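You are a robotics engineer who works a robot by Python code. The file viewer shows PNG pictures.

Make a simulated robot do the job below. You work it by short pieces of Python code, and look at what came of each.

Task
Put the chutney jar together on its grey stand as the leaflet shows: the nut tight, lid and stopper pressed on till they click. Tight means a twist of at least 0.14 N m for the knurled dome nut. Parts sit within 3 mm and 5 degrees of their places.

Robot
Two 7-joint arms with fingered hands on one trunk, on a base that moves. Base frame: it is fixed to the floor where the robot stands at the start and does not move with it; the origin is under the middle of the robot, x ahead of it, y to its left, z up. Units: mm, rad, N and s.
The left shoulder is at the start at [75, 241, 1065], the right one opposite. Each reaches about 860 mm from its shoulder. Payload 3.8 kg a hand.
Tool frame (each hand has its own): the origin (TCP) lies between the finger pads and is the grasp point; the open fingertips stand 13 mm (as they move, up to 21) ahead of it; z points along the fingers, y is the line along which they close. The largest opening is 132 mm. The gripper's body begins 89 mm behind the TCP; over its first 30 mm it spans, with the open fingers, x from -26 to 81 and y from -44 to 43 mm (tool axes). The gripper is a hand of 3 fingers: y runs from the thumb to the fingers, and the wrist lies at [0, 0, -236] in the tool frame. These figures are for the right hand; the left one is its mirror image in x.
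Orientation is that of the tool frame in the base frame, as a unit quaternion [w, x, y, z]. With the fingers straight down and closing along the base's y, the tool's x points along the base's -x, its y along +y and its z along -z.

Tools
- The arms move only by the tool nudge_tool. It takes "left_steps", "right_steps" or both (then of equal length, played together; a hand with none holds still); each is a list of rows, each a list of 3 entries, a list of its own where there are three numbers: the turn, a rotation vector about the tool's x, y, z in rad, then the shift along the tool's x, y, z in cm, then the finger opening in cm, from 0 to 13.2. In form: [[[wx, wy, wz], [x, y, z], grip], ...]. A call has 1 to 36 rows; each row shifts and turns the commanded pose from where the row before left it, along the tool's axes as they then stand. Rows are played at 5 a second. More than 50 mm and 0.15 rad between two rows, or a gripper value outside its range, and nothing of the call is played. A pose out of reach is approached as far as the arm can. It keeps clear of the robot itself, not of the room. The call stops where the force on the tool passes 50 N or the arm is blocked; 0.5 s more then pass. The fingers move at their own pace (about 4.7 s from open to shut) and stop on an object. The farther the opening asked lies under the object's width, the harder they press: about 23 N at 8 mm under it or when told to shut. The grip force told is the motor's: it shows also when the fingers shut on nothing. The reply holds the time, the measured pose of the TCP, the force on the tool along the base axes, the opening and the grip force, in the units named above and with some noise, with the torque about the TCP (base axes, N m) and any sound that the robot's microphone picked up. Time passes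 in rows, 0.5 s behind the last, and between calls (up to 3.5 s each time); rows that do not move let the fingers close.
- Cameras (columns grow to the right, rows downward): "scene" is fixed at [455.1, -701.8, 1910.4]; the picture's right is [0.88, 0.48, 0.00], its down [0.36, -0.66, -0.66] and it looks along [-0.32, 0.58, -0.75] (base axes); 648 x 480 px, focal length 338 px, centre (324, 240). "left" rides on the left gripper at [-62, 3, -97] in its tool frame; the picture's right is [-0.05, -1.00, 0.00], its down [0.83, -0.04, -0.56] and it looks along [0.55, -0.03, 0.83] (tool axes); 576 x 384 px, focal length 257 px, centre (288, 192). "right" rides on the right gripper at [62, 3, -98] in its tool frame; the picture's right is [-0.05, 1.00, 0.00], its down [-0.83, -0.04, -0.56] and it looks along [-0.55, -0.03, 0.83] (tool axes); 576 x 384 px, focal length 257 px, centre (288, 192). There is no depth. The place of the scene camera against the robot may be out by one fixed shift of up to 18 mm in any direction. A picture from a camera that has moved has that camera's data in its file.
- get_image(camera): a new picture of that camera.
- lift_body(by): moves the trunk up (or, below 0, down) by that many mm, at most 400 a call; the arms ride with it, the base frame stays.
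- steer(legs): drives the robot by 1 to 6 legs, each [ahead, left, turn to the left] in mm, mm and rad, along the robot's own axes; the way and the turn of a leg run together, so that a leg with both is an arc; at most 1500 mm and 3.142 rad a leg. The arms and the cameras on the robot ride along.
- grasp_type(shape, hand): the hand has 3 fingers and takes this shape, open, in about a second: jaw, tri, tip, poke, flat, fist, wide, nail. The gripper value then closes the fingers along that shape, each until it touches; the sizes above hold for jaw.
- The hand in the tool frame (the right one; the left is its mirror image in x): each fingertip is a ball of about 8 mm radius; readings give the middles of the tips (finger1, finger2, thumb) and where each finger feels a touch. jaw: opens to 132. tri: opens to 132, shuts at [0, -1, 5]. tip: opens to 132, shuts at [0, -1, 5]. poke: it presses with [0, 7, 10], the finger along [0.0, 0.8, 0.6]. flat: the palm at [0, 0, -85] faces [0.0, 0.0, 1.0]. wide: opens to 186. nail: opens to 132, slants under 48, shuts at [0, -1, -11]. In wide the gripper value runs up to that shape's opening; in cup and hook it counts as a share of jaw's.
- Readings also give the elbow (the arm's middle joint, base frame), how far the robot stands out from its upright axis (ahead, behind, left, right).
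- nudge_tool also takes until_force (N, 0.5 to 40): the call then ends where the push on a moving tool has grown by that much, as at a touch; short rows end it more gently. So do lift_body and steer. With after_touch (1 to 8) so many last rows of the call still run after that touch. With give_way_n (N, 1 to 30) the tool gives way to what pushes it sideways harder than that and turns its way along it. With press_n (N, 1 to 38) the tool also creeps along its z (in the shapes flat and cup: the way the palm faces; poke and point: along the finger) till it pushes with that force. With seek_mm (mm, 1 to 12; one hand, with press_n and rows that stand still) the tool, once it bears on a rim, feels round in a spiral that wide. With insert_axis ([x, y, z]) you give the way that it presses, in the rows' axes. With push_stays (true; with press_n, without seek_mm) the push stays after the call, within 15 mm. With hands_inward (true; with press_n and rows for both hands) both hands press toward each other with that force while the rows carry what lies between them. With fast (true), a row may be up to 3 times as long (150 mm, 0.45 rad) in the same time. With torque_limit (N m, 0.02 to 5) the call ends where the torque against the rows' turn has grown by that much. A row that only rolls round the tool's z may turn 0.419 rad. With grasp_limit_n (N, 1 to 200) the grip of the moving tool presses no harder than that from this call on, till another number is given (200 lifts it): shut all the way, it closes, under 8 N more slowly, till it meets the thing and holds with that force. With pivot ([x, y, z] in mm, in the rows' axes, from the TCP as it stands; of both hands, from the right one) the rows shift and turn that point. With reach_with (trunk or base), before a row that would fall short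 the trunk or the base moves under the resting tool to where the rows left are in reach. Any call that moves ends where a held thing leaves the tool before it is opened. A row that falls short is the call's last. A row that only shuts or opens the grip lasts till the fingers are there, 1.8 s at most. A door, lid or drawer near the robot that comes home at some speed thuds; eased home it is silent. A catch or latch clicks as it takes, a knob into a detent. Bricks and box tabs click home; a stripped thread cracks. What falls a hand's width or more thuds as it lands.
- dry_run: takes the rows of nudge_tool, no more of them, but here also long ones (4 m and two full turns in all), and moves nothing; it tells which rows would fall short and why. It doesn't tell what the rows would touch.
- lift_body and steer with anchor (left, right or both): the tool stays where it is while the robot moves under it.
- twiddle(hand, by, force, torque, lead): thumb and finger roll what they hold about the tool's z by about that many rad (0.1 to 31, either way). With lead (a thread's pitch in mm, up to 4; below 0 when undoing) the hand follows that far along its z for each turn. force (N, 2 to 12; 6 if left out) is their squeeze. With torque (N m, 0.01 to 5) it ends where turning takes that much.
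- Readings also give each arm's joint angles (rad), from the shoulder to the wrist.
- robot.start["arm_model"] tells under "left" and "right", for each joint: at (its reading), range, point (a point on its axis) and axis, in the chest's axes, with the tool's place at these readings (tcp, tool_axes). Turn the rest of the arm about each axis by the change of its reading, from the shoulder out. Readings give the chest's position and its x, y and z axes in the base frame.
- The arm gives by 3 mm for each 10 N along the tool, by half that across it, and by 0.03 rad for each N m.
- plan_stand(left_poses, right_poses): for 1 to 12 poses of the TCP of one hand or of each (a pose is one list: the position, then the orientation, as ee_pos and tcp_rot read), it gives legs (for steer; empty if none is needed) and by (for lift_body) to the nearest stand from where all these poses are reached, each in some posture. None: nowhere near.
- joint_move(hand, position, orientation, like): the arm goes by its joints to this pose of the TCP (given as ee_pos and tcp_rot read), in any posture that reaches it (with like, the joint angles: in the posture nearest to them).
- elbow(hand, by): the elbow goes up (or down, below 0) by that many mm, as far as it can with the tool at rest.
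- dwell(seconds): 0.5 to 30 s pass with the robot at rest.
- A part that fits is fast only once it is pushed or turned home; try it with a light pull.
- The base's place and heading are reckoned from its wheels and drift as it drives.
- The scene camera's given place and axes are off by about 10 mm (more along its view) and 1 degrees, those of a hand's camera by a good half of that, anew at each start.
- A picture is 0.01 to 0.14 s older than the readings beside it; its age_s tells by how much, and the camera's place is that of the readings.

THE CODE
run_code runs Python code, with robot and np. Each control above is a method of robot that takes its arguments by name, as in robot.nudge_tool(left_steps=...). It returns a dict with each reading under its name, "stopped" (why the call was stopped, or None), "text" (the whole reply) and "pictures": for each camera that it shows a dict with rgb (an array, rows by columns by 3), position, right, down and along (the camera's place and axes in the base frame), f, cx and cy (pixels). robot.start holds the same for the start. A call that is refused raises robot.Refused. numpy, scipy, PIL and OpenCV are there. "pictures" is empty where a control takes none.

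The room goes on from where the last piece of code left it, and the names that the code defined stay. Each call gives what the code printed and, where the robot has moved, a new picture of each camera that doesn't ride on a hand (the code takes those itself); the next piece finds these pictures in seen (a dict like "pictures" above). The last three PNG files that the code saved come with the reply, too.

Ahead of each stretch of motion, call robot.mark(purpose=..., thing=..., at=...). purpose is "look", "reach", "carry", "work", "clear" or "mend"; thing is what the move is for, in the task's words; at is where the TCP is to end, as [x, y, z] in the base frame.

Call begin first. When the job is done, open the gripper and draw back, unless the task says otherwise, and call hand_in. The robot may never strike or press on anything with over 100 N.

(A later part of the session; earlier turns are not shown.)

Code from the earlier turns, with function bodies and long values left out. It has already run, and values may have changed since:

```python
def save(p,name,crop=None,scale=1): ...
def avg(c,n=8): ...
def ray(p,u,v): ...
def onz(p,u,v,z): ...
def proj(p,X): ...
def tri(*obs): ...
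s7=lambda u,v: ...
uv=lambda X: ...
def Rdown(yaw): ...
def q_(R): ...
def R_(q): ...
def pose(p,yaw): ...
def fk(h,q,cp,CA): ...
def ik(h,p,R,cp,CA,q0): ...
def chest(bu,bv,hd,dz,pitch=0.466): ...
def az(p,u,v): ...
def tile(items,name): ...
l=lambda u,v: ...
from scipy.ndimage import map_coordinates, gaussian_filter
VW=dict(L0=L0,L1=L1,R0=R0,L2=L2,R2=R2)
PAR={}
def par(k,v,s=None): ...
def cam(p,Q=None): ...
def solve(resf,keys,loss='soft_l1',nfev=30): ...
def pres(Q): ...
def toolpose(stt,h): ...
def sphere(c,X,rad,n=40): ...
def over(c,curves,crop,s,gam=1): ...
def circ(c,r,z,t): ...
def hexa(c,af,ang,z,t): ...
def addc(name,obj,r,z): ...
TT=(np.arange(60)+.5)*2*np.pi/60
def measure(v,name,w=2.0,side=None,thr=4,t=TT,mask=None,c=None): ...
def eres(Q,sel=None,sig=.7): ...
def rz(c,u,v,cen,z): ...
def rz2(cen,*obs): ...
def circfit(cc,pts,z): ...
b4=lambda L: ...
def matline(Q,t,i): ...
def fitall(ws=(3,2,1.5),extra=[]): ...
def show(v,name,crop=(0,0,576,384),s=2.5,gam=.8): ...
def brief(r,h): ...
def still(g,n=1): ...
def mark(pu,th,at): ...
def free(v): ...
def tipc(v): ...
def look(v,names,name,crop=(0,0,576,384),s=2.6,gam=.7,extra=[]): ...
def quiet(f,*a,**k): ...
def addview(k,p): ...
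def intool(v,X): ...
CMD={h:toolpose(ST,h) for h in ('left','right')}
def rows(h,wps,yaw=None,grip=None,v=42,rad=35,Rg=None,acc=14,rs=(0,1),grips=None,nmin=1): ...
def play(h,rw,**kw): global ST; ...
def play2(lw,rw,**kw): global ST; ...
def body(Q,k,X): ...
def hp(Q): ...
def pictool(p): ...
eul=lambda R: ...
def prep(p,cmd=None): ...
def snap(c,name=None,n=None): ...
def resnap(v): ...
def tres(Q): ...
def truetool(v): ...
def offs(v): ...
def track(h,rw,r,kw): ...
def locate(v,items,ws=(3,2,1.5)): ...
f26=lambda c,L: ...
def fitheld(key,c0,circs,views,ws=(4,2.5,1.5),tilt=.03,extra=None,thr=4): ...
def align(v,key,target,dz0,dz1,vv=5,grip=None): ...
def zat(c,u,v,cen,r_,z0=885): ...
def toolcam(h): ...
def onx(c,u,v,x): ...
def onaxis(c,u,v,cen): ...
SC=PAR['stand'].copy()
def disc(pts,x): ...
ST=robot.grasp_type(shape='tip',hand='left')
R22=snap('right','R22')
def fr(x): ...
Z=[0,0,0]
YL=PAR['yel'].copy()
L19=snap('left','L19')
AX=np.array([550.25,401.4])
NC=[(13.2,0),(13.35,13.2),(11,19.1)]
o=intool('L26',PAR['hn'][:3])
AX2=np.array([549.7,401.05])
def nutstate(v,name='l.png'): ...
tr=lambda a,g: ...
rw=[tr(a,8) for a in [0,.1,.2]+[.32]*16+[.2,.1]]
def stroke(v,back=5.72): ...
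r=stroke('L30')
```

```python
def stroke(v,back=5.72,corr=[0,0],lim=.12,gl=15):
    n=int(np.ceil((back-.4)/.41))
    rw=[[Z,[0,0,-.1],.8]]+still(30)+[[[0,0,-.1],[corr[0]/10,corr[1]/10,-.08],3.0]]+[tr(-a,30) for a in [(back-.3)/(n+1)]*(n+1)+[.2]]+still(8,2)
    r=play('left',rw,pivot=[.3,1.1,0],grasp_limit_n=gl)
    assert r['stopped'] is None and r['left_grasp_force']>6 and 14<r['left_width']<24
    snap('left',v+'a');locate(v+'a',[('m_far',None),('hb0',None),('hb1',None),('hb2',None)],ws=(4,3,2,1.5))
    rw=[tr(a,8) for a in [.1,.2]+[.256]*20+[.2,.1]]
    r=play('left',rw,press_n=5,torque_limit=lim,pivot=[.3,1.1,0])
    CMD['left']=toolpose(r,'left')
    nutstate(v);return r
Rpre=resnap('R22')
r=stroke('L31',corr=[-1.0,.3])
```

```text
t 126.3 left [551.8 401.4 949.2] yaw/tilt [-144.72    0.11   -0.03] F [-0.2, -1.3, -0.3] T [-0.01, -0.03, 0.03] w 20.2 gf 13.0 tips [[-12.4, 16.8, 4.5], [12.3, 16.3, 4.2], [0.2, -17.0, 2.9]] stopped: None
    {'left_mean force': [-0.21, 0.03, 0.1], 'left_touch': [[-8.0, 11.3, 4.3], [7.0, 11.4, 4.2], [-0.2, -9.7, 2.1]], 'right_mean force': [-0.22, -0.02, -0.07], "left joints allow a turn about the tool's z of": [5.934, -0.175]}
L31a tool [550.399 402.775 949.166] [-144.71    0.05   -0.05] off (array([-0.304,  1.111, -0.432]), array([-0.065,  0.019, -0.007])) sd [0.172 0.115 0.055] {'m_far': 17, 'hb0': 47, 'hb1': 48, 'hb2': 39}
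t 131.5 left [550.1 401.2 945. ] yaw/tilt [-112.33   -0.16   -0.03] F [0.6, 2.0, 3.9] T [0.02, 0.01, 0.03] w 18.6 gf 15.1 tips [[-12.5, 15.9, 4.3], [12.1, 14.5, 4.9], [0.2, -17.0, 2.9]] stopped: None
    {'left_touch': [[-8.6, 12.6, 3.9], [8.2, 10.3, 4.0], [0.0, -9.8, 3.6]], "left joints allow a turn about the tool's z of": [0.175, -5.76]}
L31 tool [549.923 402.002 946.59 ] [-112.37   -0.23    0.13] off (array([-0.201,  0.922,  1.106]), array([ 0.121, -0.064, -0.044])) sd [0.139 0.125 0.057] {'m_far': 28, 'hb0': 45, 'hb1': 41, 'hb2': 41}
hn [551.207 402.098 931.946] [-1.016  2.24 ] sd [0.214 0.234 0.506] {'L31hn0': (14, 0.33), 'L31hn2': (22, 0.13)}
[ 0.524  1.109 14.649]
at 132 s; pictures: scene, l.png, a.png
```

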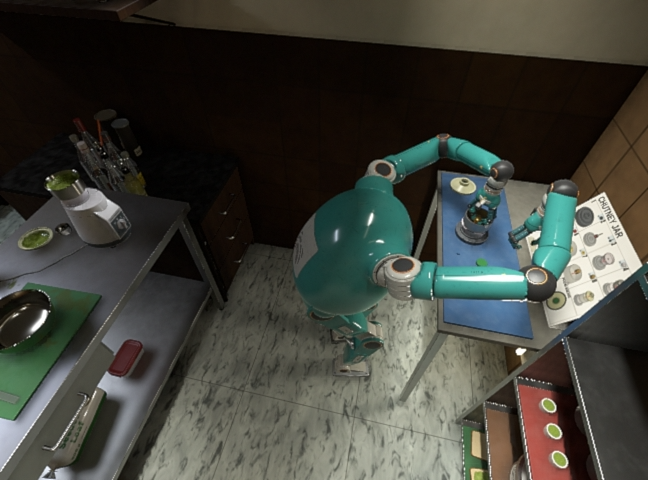

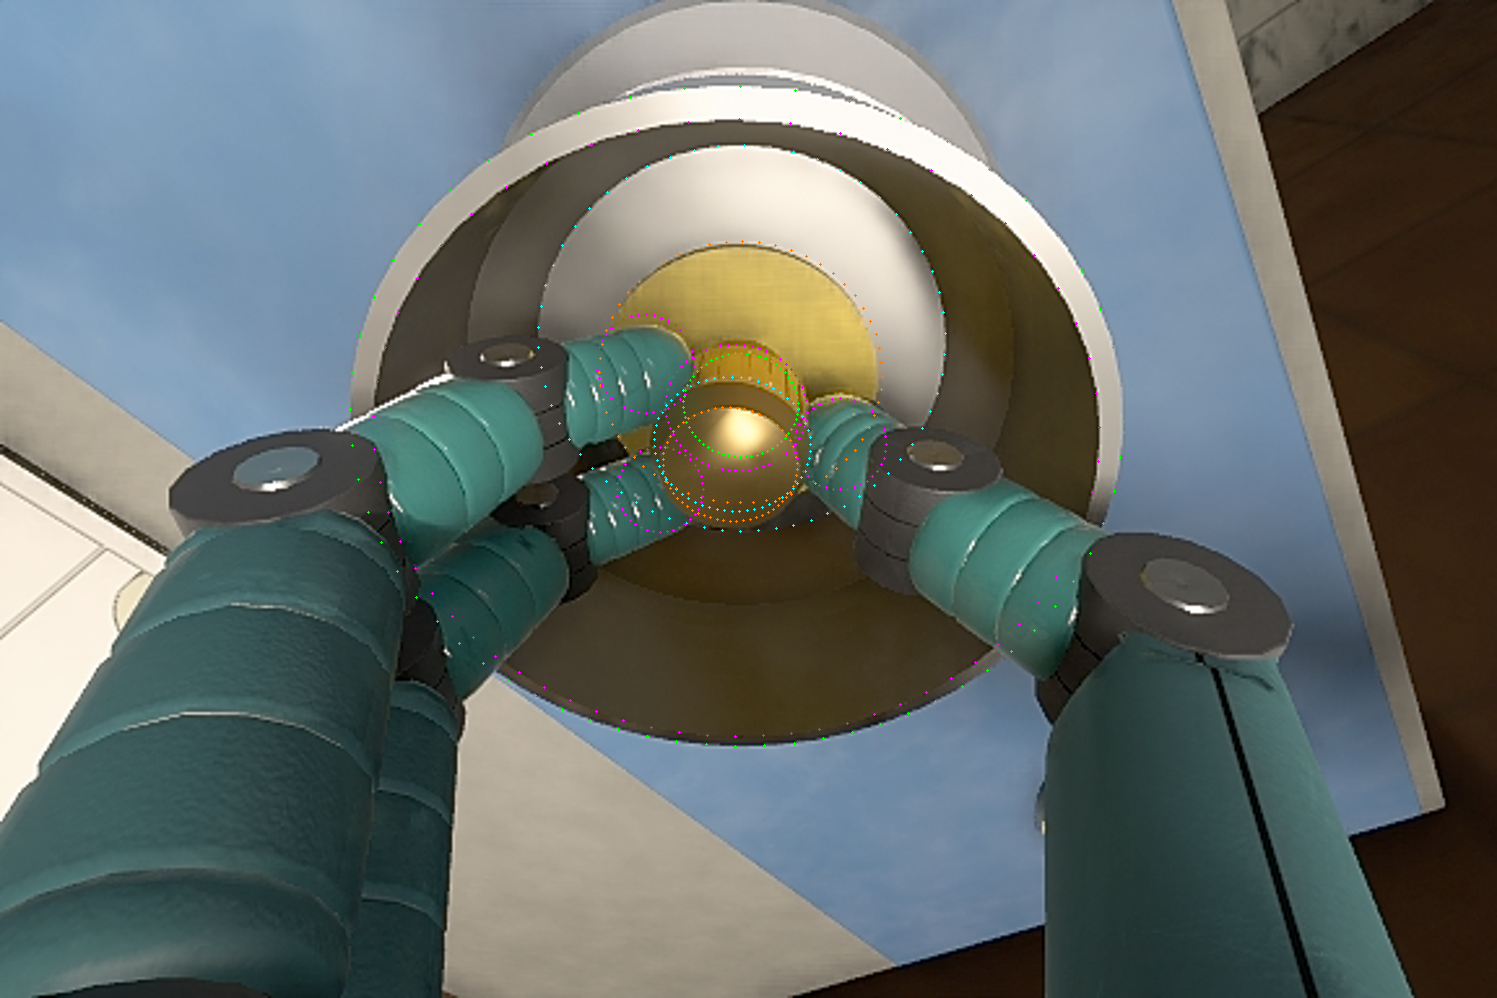

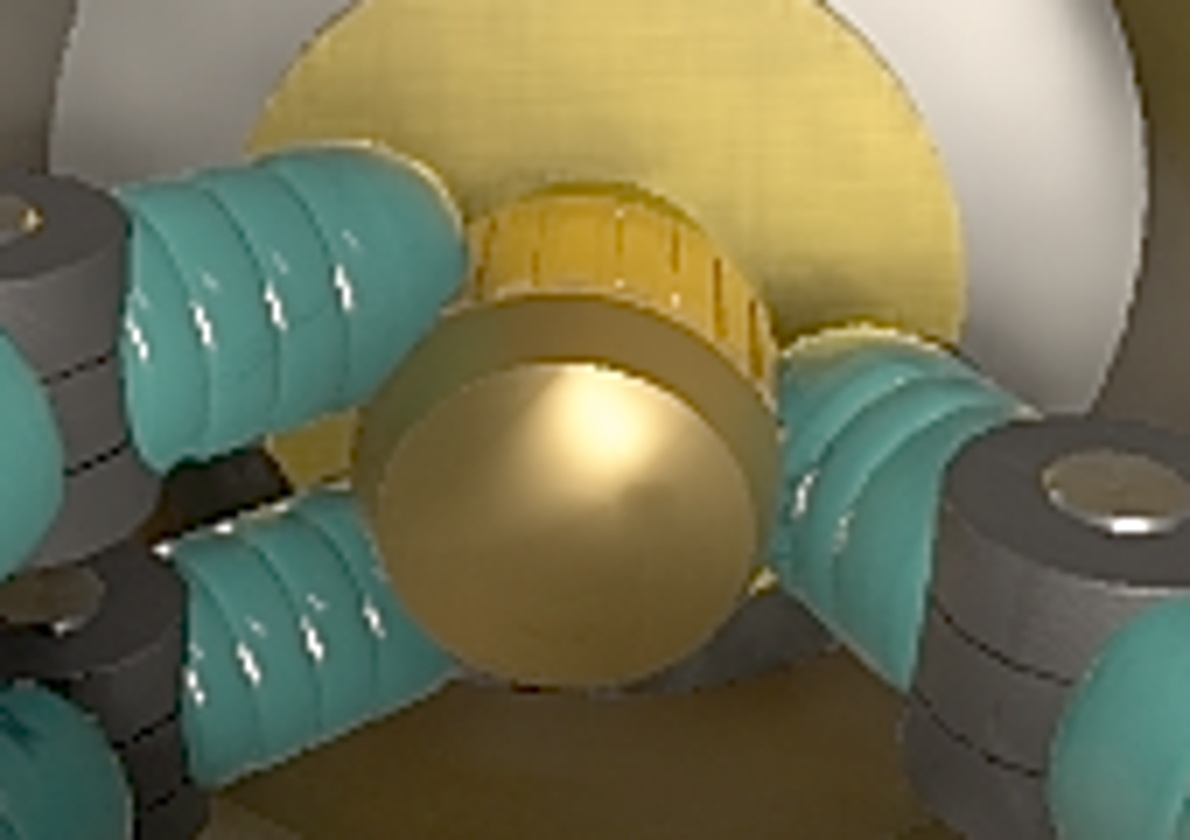

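```python
n=14;back=5.72
rw=[[Z,[0,0,-.15],.8]]+still(29)+[[[0,0,-.1],[0,-.03,-.2],2.9]]+[tr(-a,29) for a in [(back-.3)/n]*n+[.2]]+still(8,2)
r=play('left',rw,pivot=[.3,1.1,0],grasp_limit_n=17)
assert r['stopped'] is None and r['left_grasp_force']>6 and 14<r['left_width']<24
snap('left','L32a');locate('L32a',[('m_far',None),('hb0',None),('hb1',None),('hb2',None)],ws=(4,3,2,1.5))
rw=[tr(a,8) for a in [0,.1]+[.18]*29+[.1]]
r=play('left',rw,press_n=5,torque_limit=.1,pivot=[.3,1.1,0])
CMD['left']=toolpose(r,'left')
nutstate('L32')
```

```text
t 137.6 left [550.2 401.3 946.5] yaw/tilt [-144.94   -0.03   -0.11] F [0.3, -0.2, 0.4] T [-0.02, -0.02, -0.02] w 18.5 gf 11.9 tips [[-12.4, 16.3, 5.2], [12.3, 15.8, 5.0], [0.2, -17.0, 2.9]] stopped: None
    {'left_mean force': [0.04, 0.29, 0.32], 'left_touch': [[-7.8, 11.8, 5.5], [7.9, 11.1, 4.4], [0.0, -9.5, 3.5]], 'right_mean force': [-0.11, -0.28, 0.1], "left joints allow a turn about the tool's z of": [5.934, -0.175]}
L32a tool [550.056 402.895 947.285] [-144.83   -0.11   -0.02] off (array([ 0.379,  1.739, -0.032]), array([ 0.072, -0.042, -0.007])) sd [0.168 0.112 0.053] {'m_far': 15, 'hb0': 48, 'hb1': 49, 'hb2': 40}
t 144.4 left [548.8 400.5 945. ] yaw/tilt [-95.27   0.06   0.41] F [-1.6, 1.5, 6.1] T [0.03, 0.03, 0.03] w 19.4 gf 17.4 tips [[-12.1, 15.7, 3.4], [12.4, 14.8, 4.8], [0.2, -17.0, 2.9]] stopped: None
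    {'left_touch': [[-8.3, 11.0, 4.1], [8.0, 9.9, 3.5], [0.7, -10.8, 2.4]], "left joints allow a turn about the tool's z of": [0.524, -5.585]}
L32 tool [549.481 401.981 944.538] [-95.21  -0.01   0.29] off (array([0.256, 1.473, 0.029]), array([-0.079, -0.042,  0.036])) sd [0.114 0.125 0.054] {'m_far': 23, 'hb0': 45, 'hb1': 44, 'hb2': 42}
hn [550.673 402.741 929.835] [-2.123 -0.038] sd [0.212 0.235 0.499] {'L32hn0': (15, 0.71), 'L32hn2': (22, 0.12)}
[ 0.79   1.122 14.707]
at 144 s; pictures: scene, l.png, a.png
```

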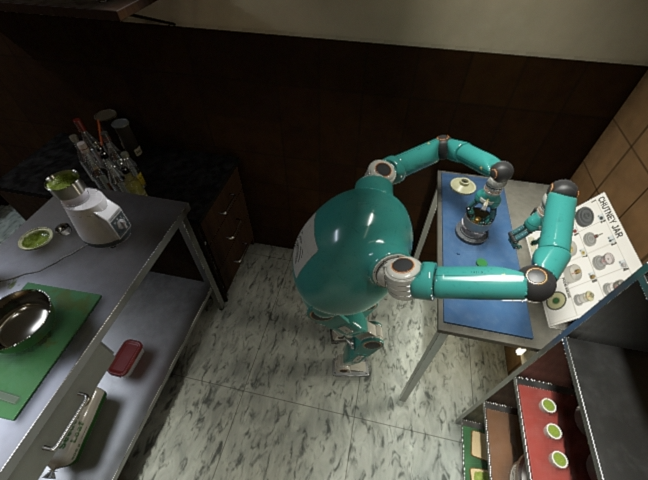

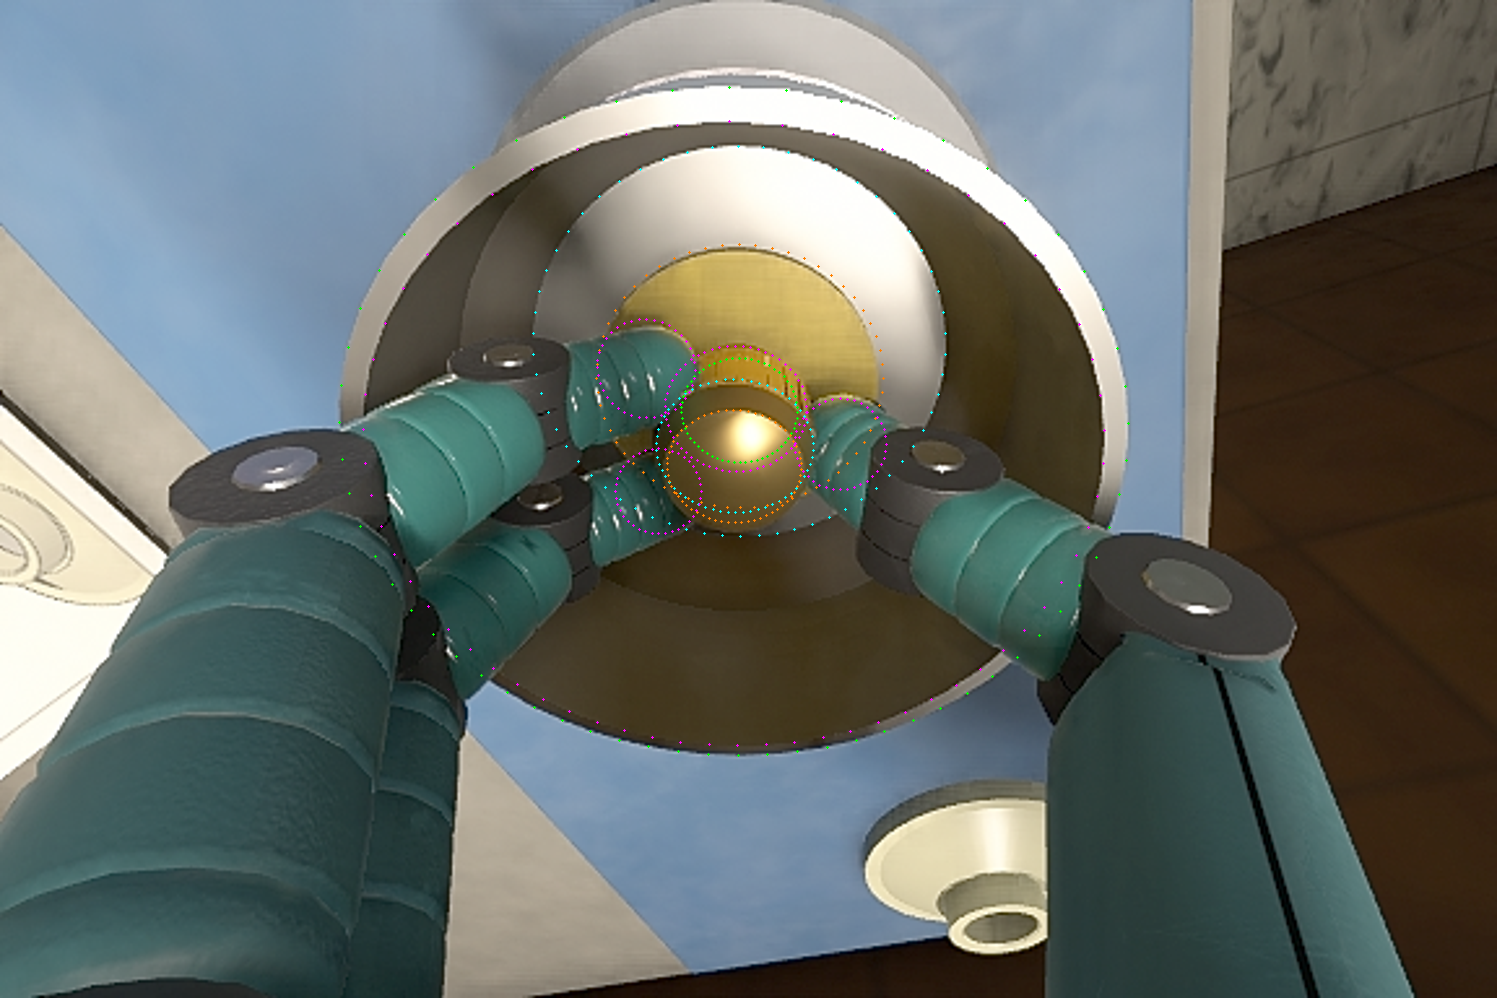

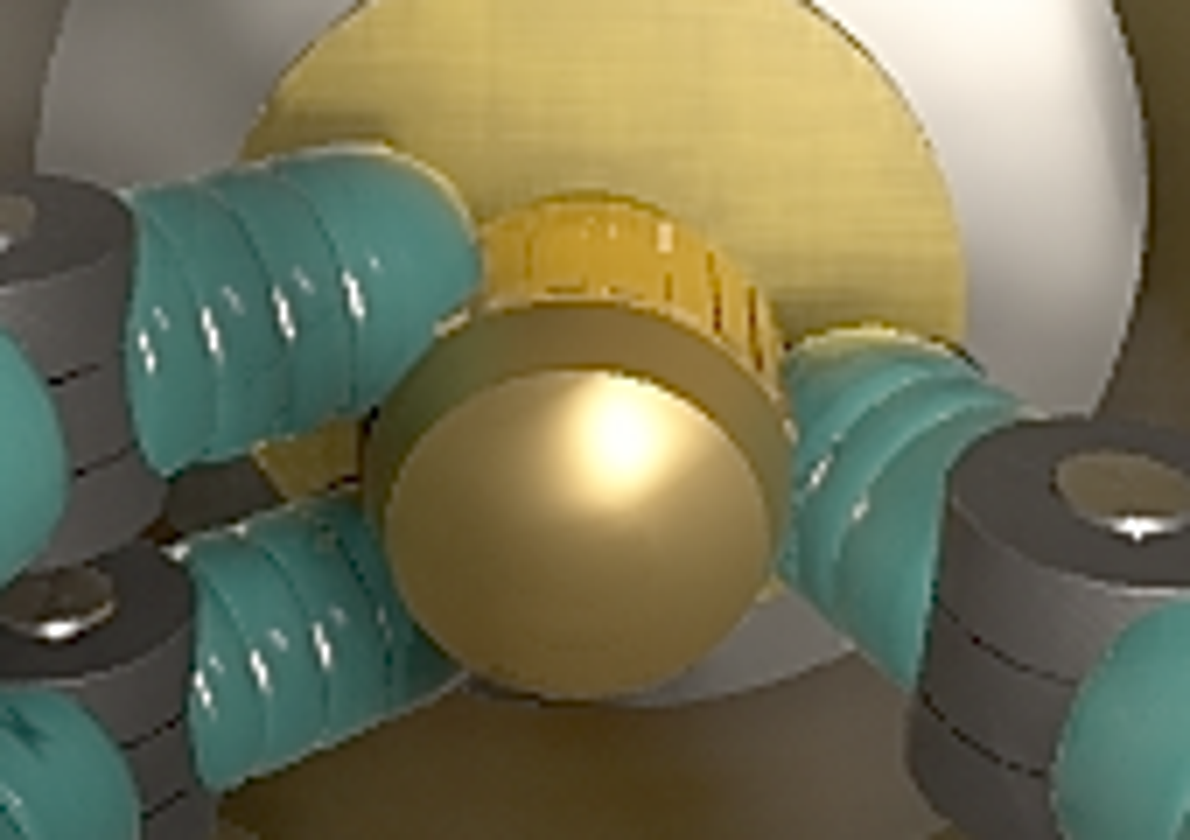

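```python
c19=cam(L19)
print('hub foot z',zat(c19,220+535/8,85+304/8,YL,10.5,866),'hub top',zat(c19,220+532/8,85+352/8,YL,10.5,875))
for v in ['L27','L28','L29','L30a','L30','L31a','L31','L32a','L32']:
    quiet(fitheld,'hy',np.r_[AX,922],[(27.2,2.2),(10.5,2.2)],[(v,0,None)],tilt=1e-4,ws=(3,2,1.5))
    y1=PAR['hy'][:3].copy()
    quiet(fitheld,'hn',np.r_[y1[:2],truetool(v)[0][2]-13.8],NC,[(v,2,'near')],tilt=1e-4,ws=(3,2,1.5),thr=2,extra=lambda Q:(Q['hn'][:2]-y1[:2])/.15)
    n1=PAR['hn'][:3].copy()
    quiet(fitheld,'hn',n1,NC,[(v,2,'near')],tilt=1e-4,ws=(1.5,),thr=2)
    print(v,'tool',truetool(v)[0][2].round(1),'yellow',y1.round(2),'nut',n1.round(2),'free',PAR['hn'][:3].round(2))
ims=[over(cam(VW[v]),[],(250,118,320,210),6,1.0) for v in ['L28','L30a','L31a','L32a']]
ims2=[over(cam(VW[v]),[],(250,118,320,210),6,1.0) for v in ['L29','L30','L31','L32']]
save(np.vstack([np.hstack(ims),np.hstack(ims2)]),'a.png')
Rn=resnap('R22')
save(np.hstack([over(cam(p),[],(265,195,400,345),6,.5) for p in (R22,Rn)]),'r.png')
```

```text
hub foot z 866.4508181612176 hub top 875.0252094516057
L27 tool 966.0 yellow [550.15 401.37 918.87] nut [550.29 401.08 949.48] free [549.53 400.39 951.67]
L28 tool 953.4 yellow [549.93 401.6  919.51] nut [550.15 401.13 939.47] free [550.35 401.03 939.22]
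L29 tool 951.9 yellow [549.93 401.96 919.57] nut [550.31 401.85 937.35] free [550.35 401.58 937.86]
L30a tool 951.0 yellow [550.01 401.21 921.05] nut [549.96 401.28 937.06] free [549.77 401.2  937.51]
L30 tool 949.1 yellow [550.23 401.4  920.58] nut [550.3  401.35 935.39] free [550.05 400.61 937.11]
L31a tool 949.2 yellow [550.27 401.75 919.39] nut [550.56 400.66 939.2 ] free [551.14 400.82 937.94]
L31 tool 946.6 yellow [550.42 401.97 920.46] nut [551.63 401.81 933.8 ] free [551.37 400.79 935.99]
L32a tool 947.3 yellow [549.65 401.19 923.25] nut [549.83 400.92 937.52] free [550.38 401.14 936.29]
L32 tool 944.5 yellow [550.14 402.42 919.96] nut [550.43 402.38 932.5 ] free [550.45 401.46 934.41]
at 144 s; pictures: a.png, r.png
```

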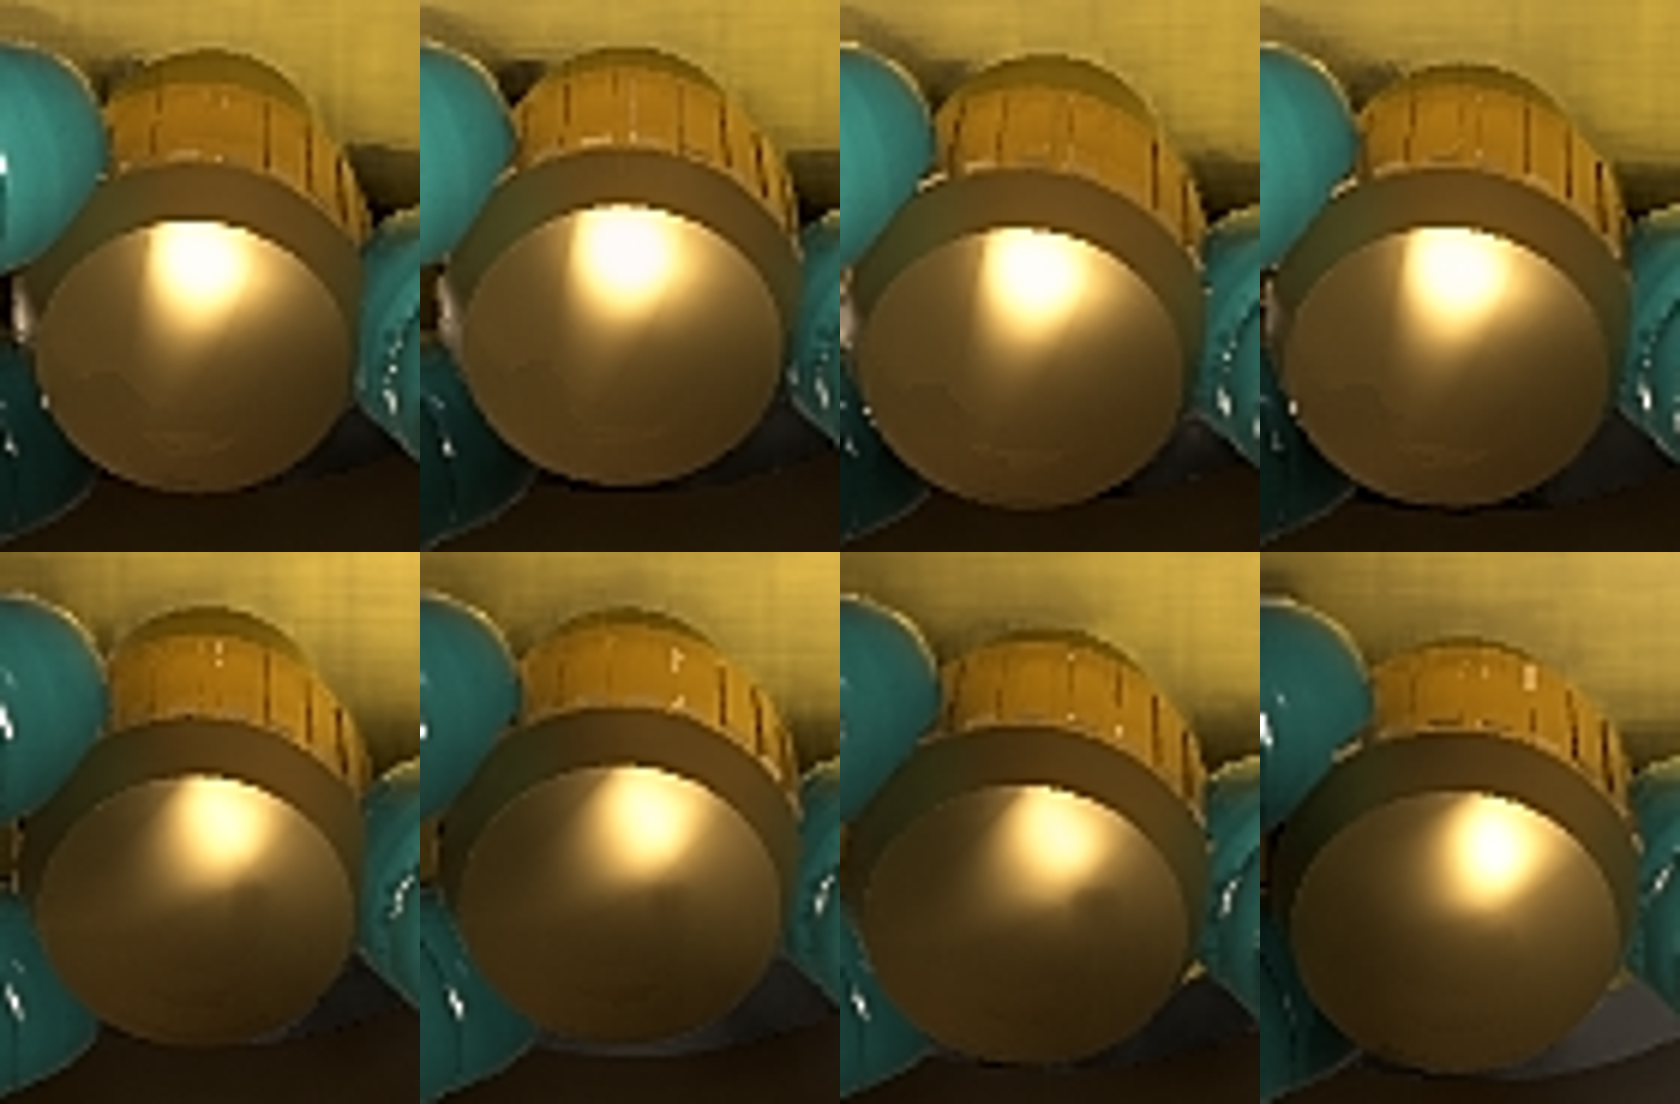

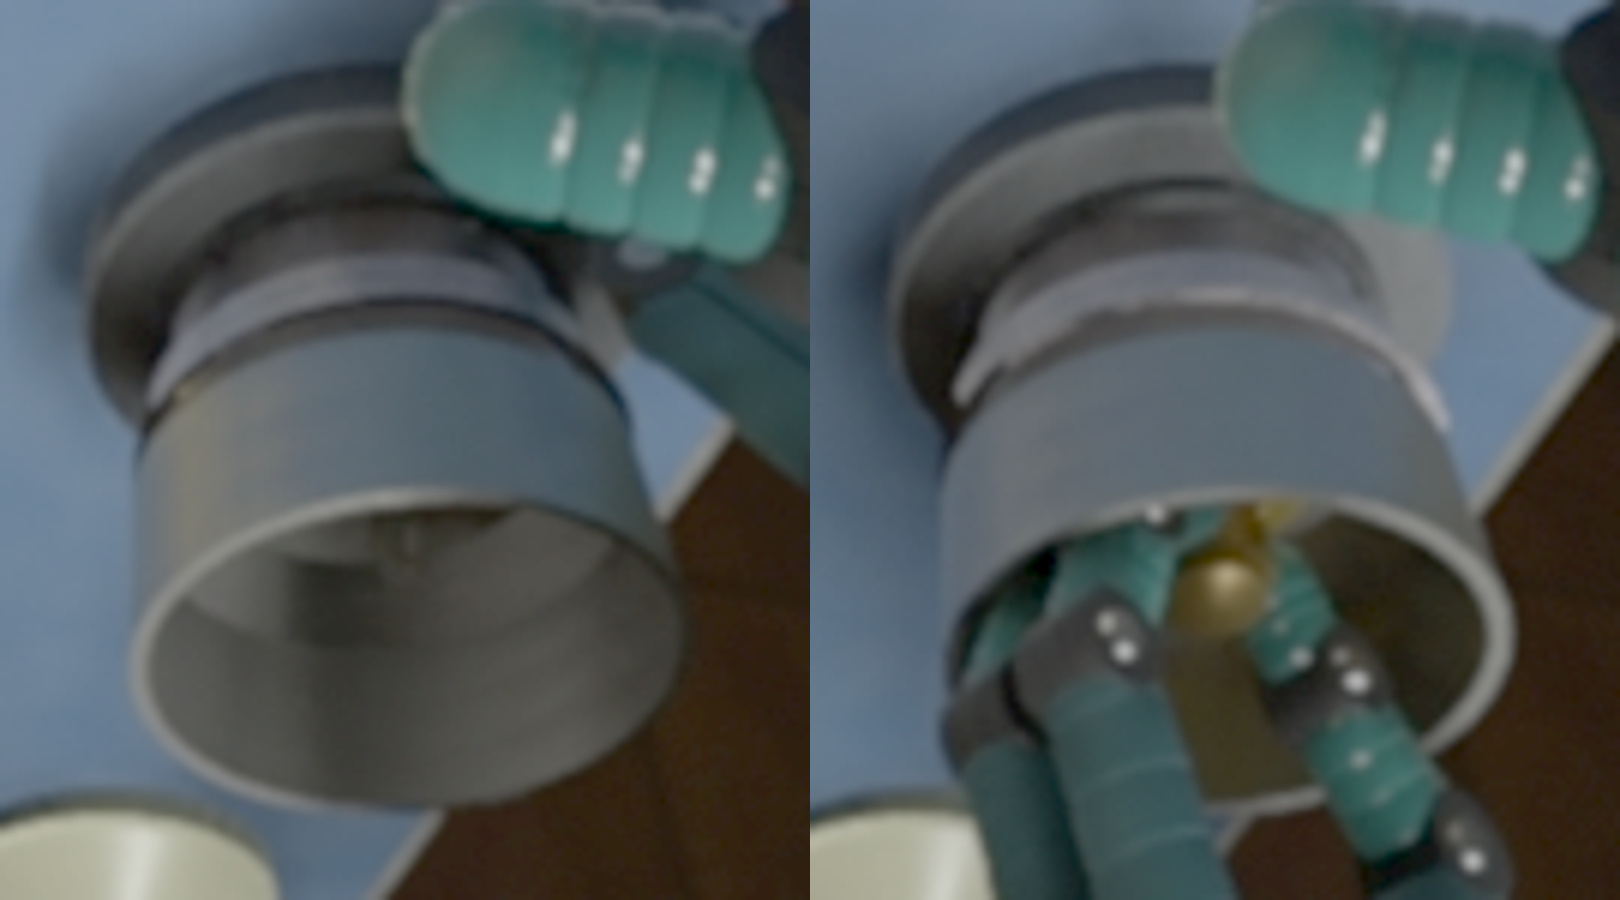

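```python
for v in ['L26','L27','L28','L29','L30a','L30','L31a','L31','L32a','L32']:
    t,R=truetool(v)
    quiet(fitheld,'hn',t+R.apply([.3,1.1,12.5]),NC,[(v,2,'near')],tilt=1e-4,ws=(3,2),thr=2)
    quiet(fitheld,'hn',PAR['hn'][:3].copy(),NC,[(v,2,None)],tilt=1e-4,ws=(2.5,2,1.5),thr=2)
    print(v,'tool',t[2].round(1),'nut',PAR['hn'][:3].round(2),intool(v,PAR['hn'][:3]).round(2))
for v in ['L19','L20','L24','L27','L28','L29','L30','L31','L32']:
    c0=np.r_[YL,864.2] if v in('L19','L20') else np.r_[AX,921]
    p=VW[v];c=cam(p);rgb=gaussian_filter(p['rgb'].astype(float),(.5,.5,0));sm=p.get('sm')
    y=200*((rgb[...,0]+rgb[...,1])/2-rgb[...,2])/(rgb.mean(-1)+15);p['sm']=np.stack([y]*3,-1)
    quiet(fitheld,'hy',c0,[(27.2,1.5),(10.5,10.8)],[(v,0,None)],tilt=1e-4,ws=(3,2,1.5),thr=25);p['sm']=sm
    print(v,PAR['hy'][:3].round(2))
save(np.hstack([over(cam(p),[circ([550.6,401.2],11,z+19.1-1.3,TT) for z in (931,)],(310,270,360,315),16,.6) for p in (Rpre,Rn)]),'r.png')
```

```text
L26 tool 879.1 nut [438.72 561.58 865.24] [ 0.11  1.57 13.85]
L27 tool 966.0 nut [549.37 400.46 951.79] [ 0.52  1.29 14.25]
L28 tool 953.4 nut [550.03 400.92 939.89] [ 0.06  1.09 13.54]
L29 tool 951.9 nut [550.13 401.26 938.68] [-0.03  0.92 13.23]
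L30a tool 951.0 nut [549.33 400.85 938.81] [-1.78  0.56 12.2 ]
L30 tool 949.1 nut [549.72 399.76 939.21] [-2.31  0.76  9.84]
L31a tool 949.2 nut [550.71 400.62 938.94] [-0.98  1.93 10.23]
L31 tool 946.6 nut [551.11 400.45 936.81] [-1.01  1.66  9.78]
L32a tool 947.3 nut [550.14 401.05 936.81] [-1.01  1.54 10.47]
L32 tool 944.5 nut [550.37 400.85 935.69] [-1.09  0.99  8.84]
L19 [671.89 451.33 866.75]
L20 [671.67 451.2  866.28]
L24 [549.92 401.37 922.45]
L27 [549.95 401.12 921.52]
L28 [550.24 401.79 918.58]
L29 [550.07 401.98 919.12]
L30 [550.35 401.43 920.55]
L31 [550.66 401.9  920.4 ]
L32 [550.31 402.19 920.65]
at 144 s; pictures: r.png
```

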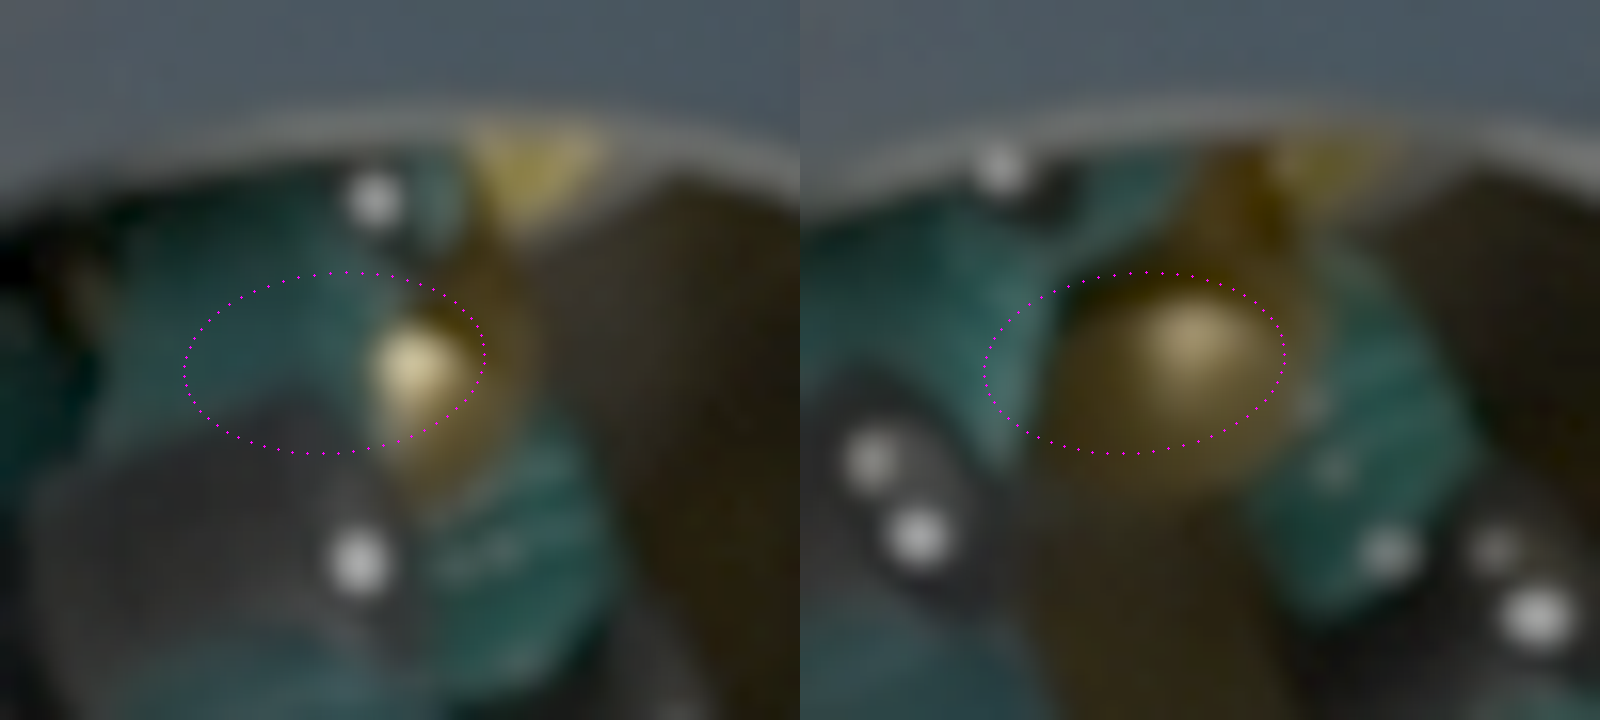

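```python
def stroke(v,up,corr=[0,0],step=.22):
    n=14;back=min(5.72,-ST["left joints allow a turn about the tool's z of"][1]-.12)
    rw=[[Z,[0,0,-.25],.8]]+still(25)+[[[0,0,-.03],[corr[0]/10,corr[1]/10,-up/10],2.9],tr(-.15,29)]+[tr(-a,29) for a in [(back-.38)/n]*n+[.2]]+still(8,2)
    r=play('left',rw,pivot=[.1,1.2,0],grasp_limit_n=17)
    assert r['stopped'] is None and r['left_grasp_force']>6 and 14<r['left_width']<24
    snap('left',v+'a');nutz(v+'a')
    m=int(np.ceil(5.5/step))
    r=play('left',[tr(a,8) for a in [0,.1]+[5.5/m]*m+[.1]],press_n=4,torque_limit=.1,pivot=[.1,1.2,0])
    CMD['left']=toolpose(r,'left')
    snap('left',v);nutz(v)
    save(over(cam(VW[v]),[],(170,80,400,240),5,.7),'a.png');return r
def nutz(v):
    quiet(locate,v,[('m_far',None),('hb0',None),('hb1',None),('hb2',None)],ws=(4,3,2,1.5))
    t,R=truetool(v)
    quiet(fitheld,'hn',t+R.apply([.3,1.1,13]),NC,[(v,2,'near')],tilt=1e-4,ws=(4,3,2,1.5),thr=2)
    print(v,'tool',t.round(1),'nut',PAR['hn'][:3].round(2),intool(v,PAR['hn'][:3]).round(2),'axis',intool(v,[550.2,401.3,934]).round(2))
r=stroke('L33',4.3)
```

```text
t 149.9 left [552.5 403.5 948.6] yaw/tilt [-142.19    0.15    0.07] F [0.2, -0.2, -0.2] T [0.0, 0.03, -0.02] w 21.7 gf 16.8 tips [[-10.9, 17.3, 4.4], [12.4, 14.8, 4.8], [0.2, -17.0, 2.9]] stopped: None
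    {'left_mean force': [0.23, 0.39, -0.13], 'left_touch': [[-8.6, 12.1, 3.9], [6.4, 12.1, 4.5], [0.2, -10.8, 3.4]], 'right_mean force': [0.51, -0.36, -0.51], "left joints allow a turn about the tool's z of": [5.934, -0.175]}
L33a tool [550.4 402.5 948.7] nut [550.89 400.31 934.68] [-0.9   2.03 14.04] axis [-0.84  0.83 14.72]
t 153.6 left [550.1 399.9 946.9] yaw/tilt [56.05  0.2  -0.11] F [-0.8, 0.3, 1.7] T [0.07, 0.05, 0.01] w 19.5 gf 16.9 tips [[-12.5, 17.9, 4.6], [11.8, 11.9, 4.4], [0.1, -15.6, 3.4]] stopped: stopped in row 16 (left hand): the torque grew by the amount asked; the commanded pose is now the measured one
    {'left_touch': [[-8.4, 14.1, 4.6], [6.1, 10.7, 4.3], [-1.6, -10.2, 3.6]], "left joints allow a turn about the tool's z of": [3.142, -2.967], 'stopped in row 16 (left hand)': 'the torque grew by the amount asked; the commanded pose is now the measured one'}
L33 tool [550.3 399.7 947.7] nut [551.51 402.84 943.92] [-3.26  0.77  3.81] axis [-1.26  0.98 13.74]
at 154 s; pictures: scene, a.png
```

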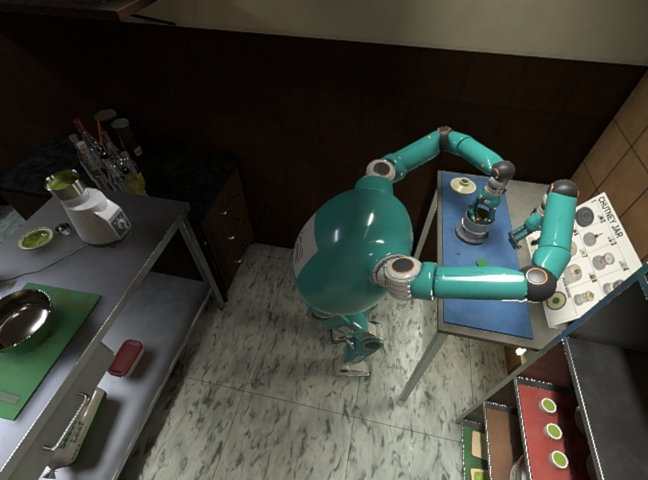

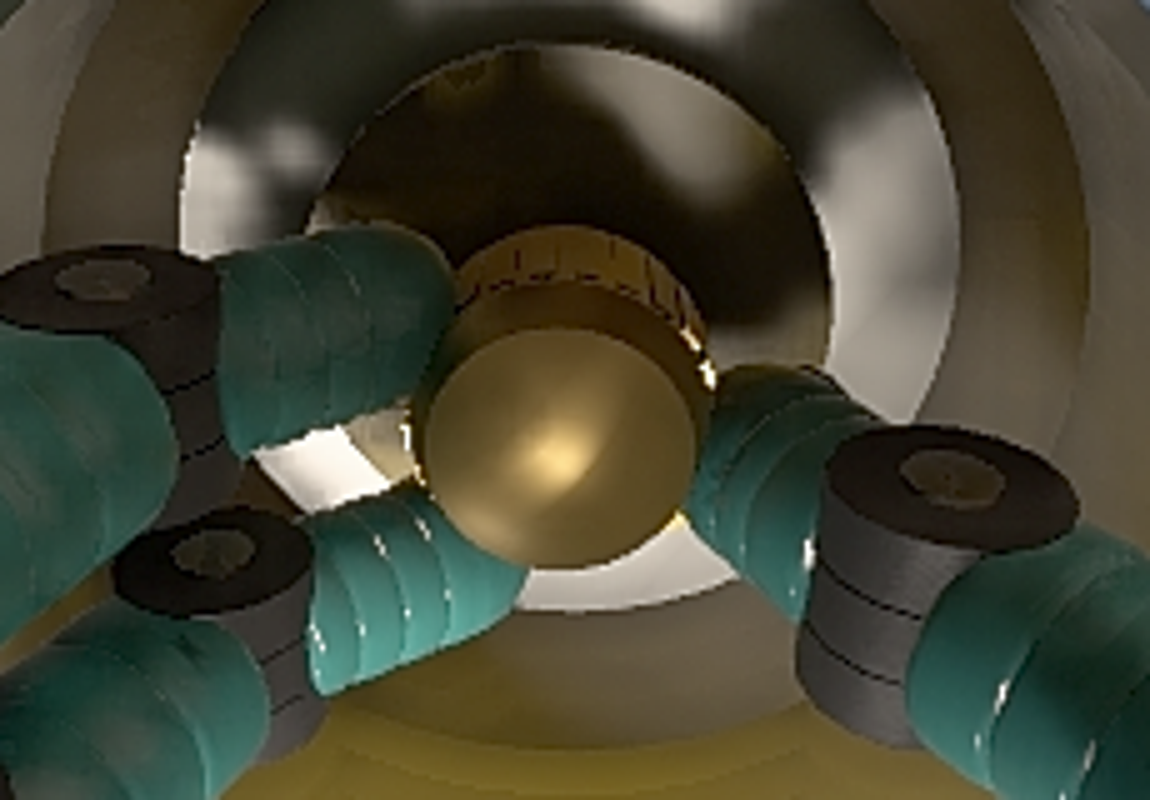

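```python
Rpre=resnap('R22')
r=play('left',[tr(.025,8)]*8,press_n=5,torque_limit=.22,pivot=[-1.2,1.0,0])
CMD['left']=toolpose(r,'left')
snap('left','L34');nutz('L34')
save(np.hstack([over(cam(VW[v]),[],(215,100,355,220),6,.7) for v in ('L33','L34')]),'a.png')
```

```text
t 157.4 left [551.4 397.5 947.3] yaw/tilt [45.43  0.53 -0.22] F [-0.2, -1.3, 0.8] T [0.05, 0.06, 0.17] w 19.5 gf 17.5 tips [[-12.5, 17.9, 4.6], [11.8, 11.9, 4.4], [0.1, -15.6, 3.4]] stopped: stopped in row 8 (left hand): the torque grew by the amount asked; the commanded pose is now the measured one
    {'left_touch': [[-7.9, 14.5, 4.7], [6.7, 10.0, 4.1], [-0.2, -10.1, 3.5]], "left joints allow a turn about the tool's z of": [2.967, -3.142], 'stopped in row 8 (left hand)': 'the torque grew by the amount asked; the commanded pose is now the measured one'}
L34 tool [549.4 398.8 947.5] nut [552.24 404.43 949.11] [-5.96  1.9  -1.67] axis [-2.4   1.1  13.46]
at 157 s; pictures: scene, a.png
```

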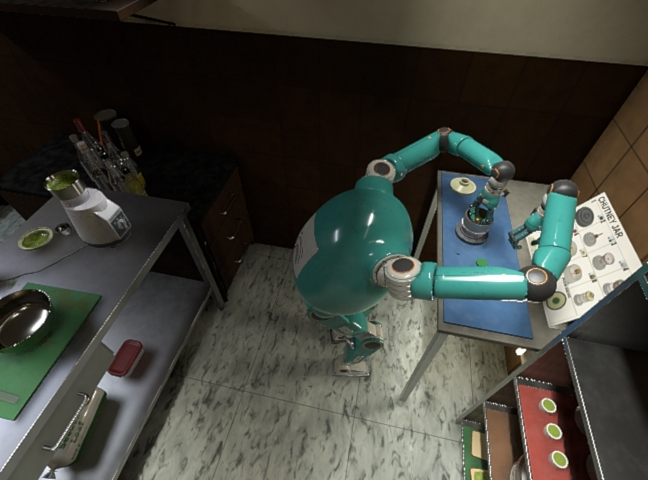

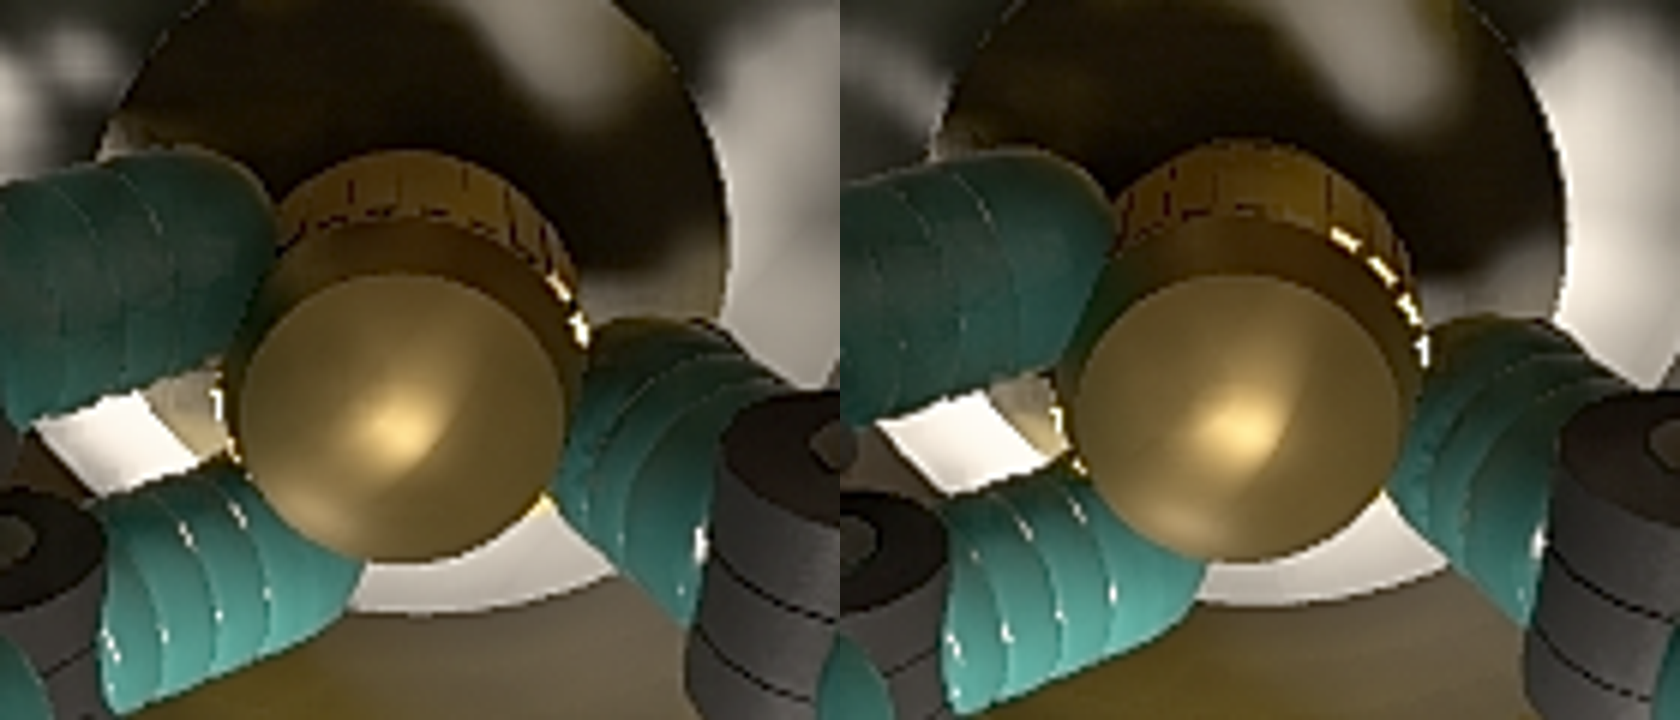

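```python
mark('clear','dome nut',[*SC,1005])
r=play('left',still(29))
L35=snap('left','L35');Rn=resnap('R22')
locate('L35',[('m_far',None),('g_rim','far'),('hb0',None),('hb1',None),('hb2',None)],ws=(4,3,2,1.5))
PAR['hn']=np.r_[550.2,401.3,933,0,0,0];PAR['hy']=np.r_[550.2,401.3,921.5,0,0,0]
look('L35',['hn0','hn1','hn2','hb0','hb1','hb2','hy0','g_rim','st_rim'],'l.png')
save(np.hstack([over(cam(p),[circ(SC,52.3,965.3,TT),circ(SC,53.5,920.6,TT)],(265,195,400,345),6,.5) for p in (R22,Rn)]),'r.png')
save(np.hstack([over(cam(VW['L25']),[],(390,0,576,220),4,.8),over(cam(VW['L32']),[],(325,295,413,375),11,1.2)]),'a.png')
```

```text
t 158.3 left [551.5 398.4 946.1] yaw/tilt [45.03  0.42 -0.18] F [1.2, 0.2, -0.6] T [-0.02, 0.0, 0.0] w 26.5 gf 0.1 tips [[-11.9, 21.7, 5.3], [11.5, 16.6, 3.7], [0.6, -20.7, 3.3]] stopped: None
    {'left_mean force': [-0.98, -0.48, 1.14], 'right_mean force': [-0.24, -0.26, 0.12], "left joints allow a turn about the tool's z of": [2.967, -3.142]}
L35 tool [550.29  399.329 946.61 ] [45.39  0.32 -0.08] off (array([-1.222,  0.637,  0.578]), array([ 0.083, -0.086,  0.218])) sd [0.094 0.144 0.053] {'m_far': 0, 'g_rim': 23, 'hb0': 43, 'hb1': 46, 'hb2': 45}
at 158 s; pictures: scene, l.png, r.png, a.png
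```

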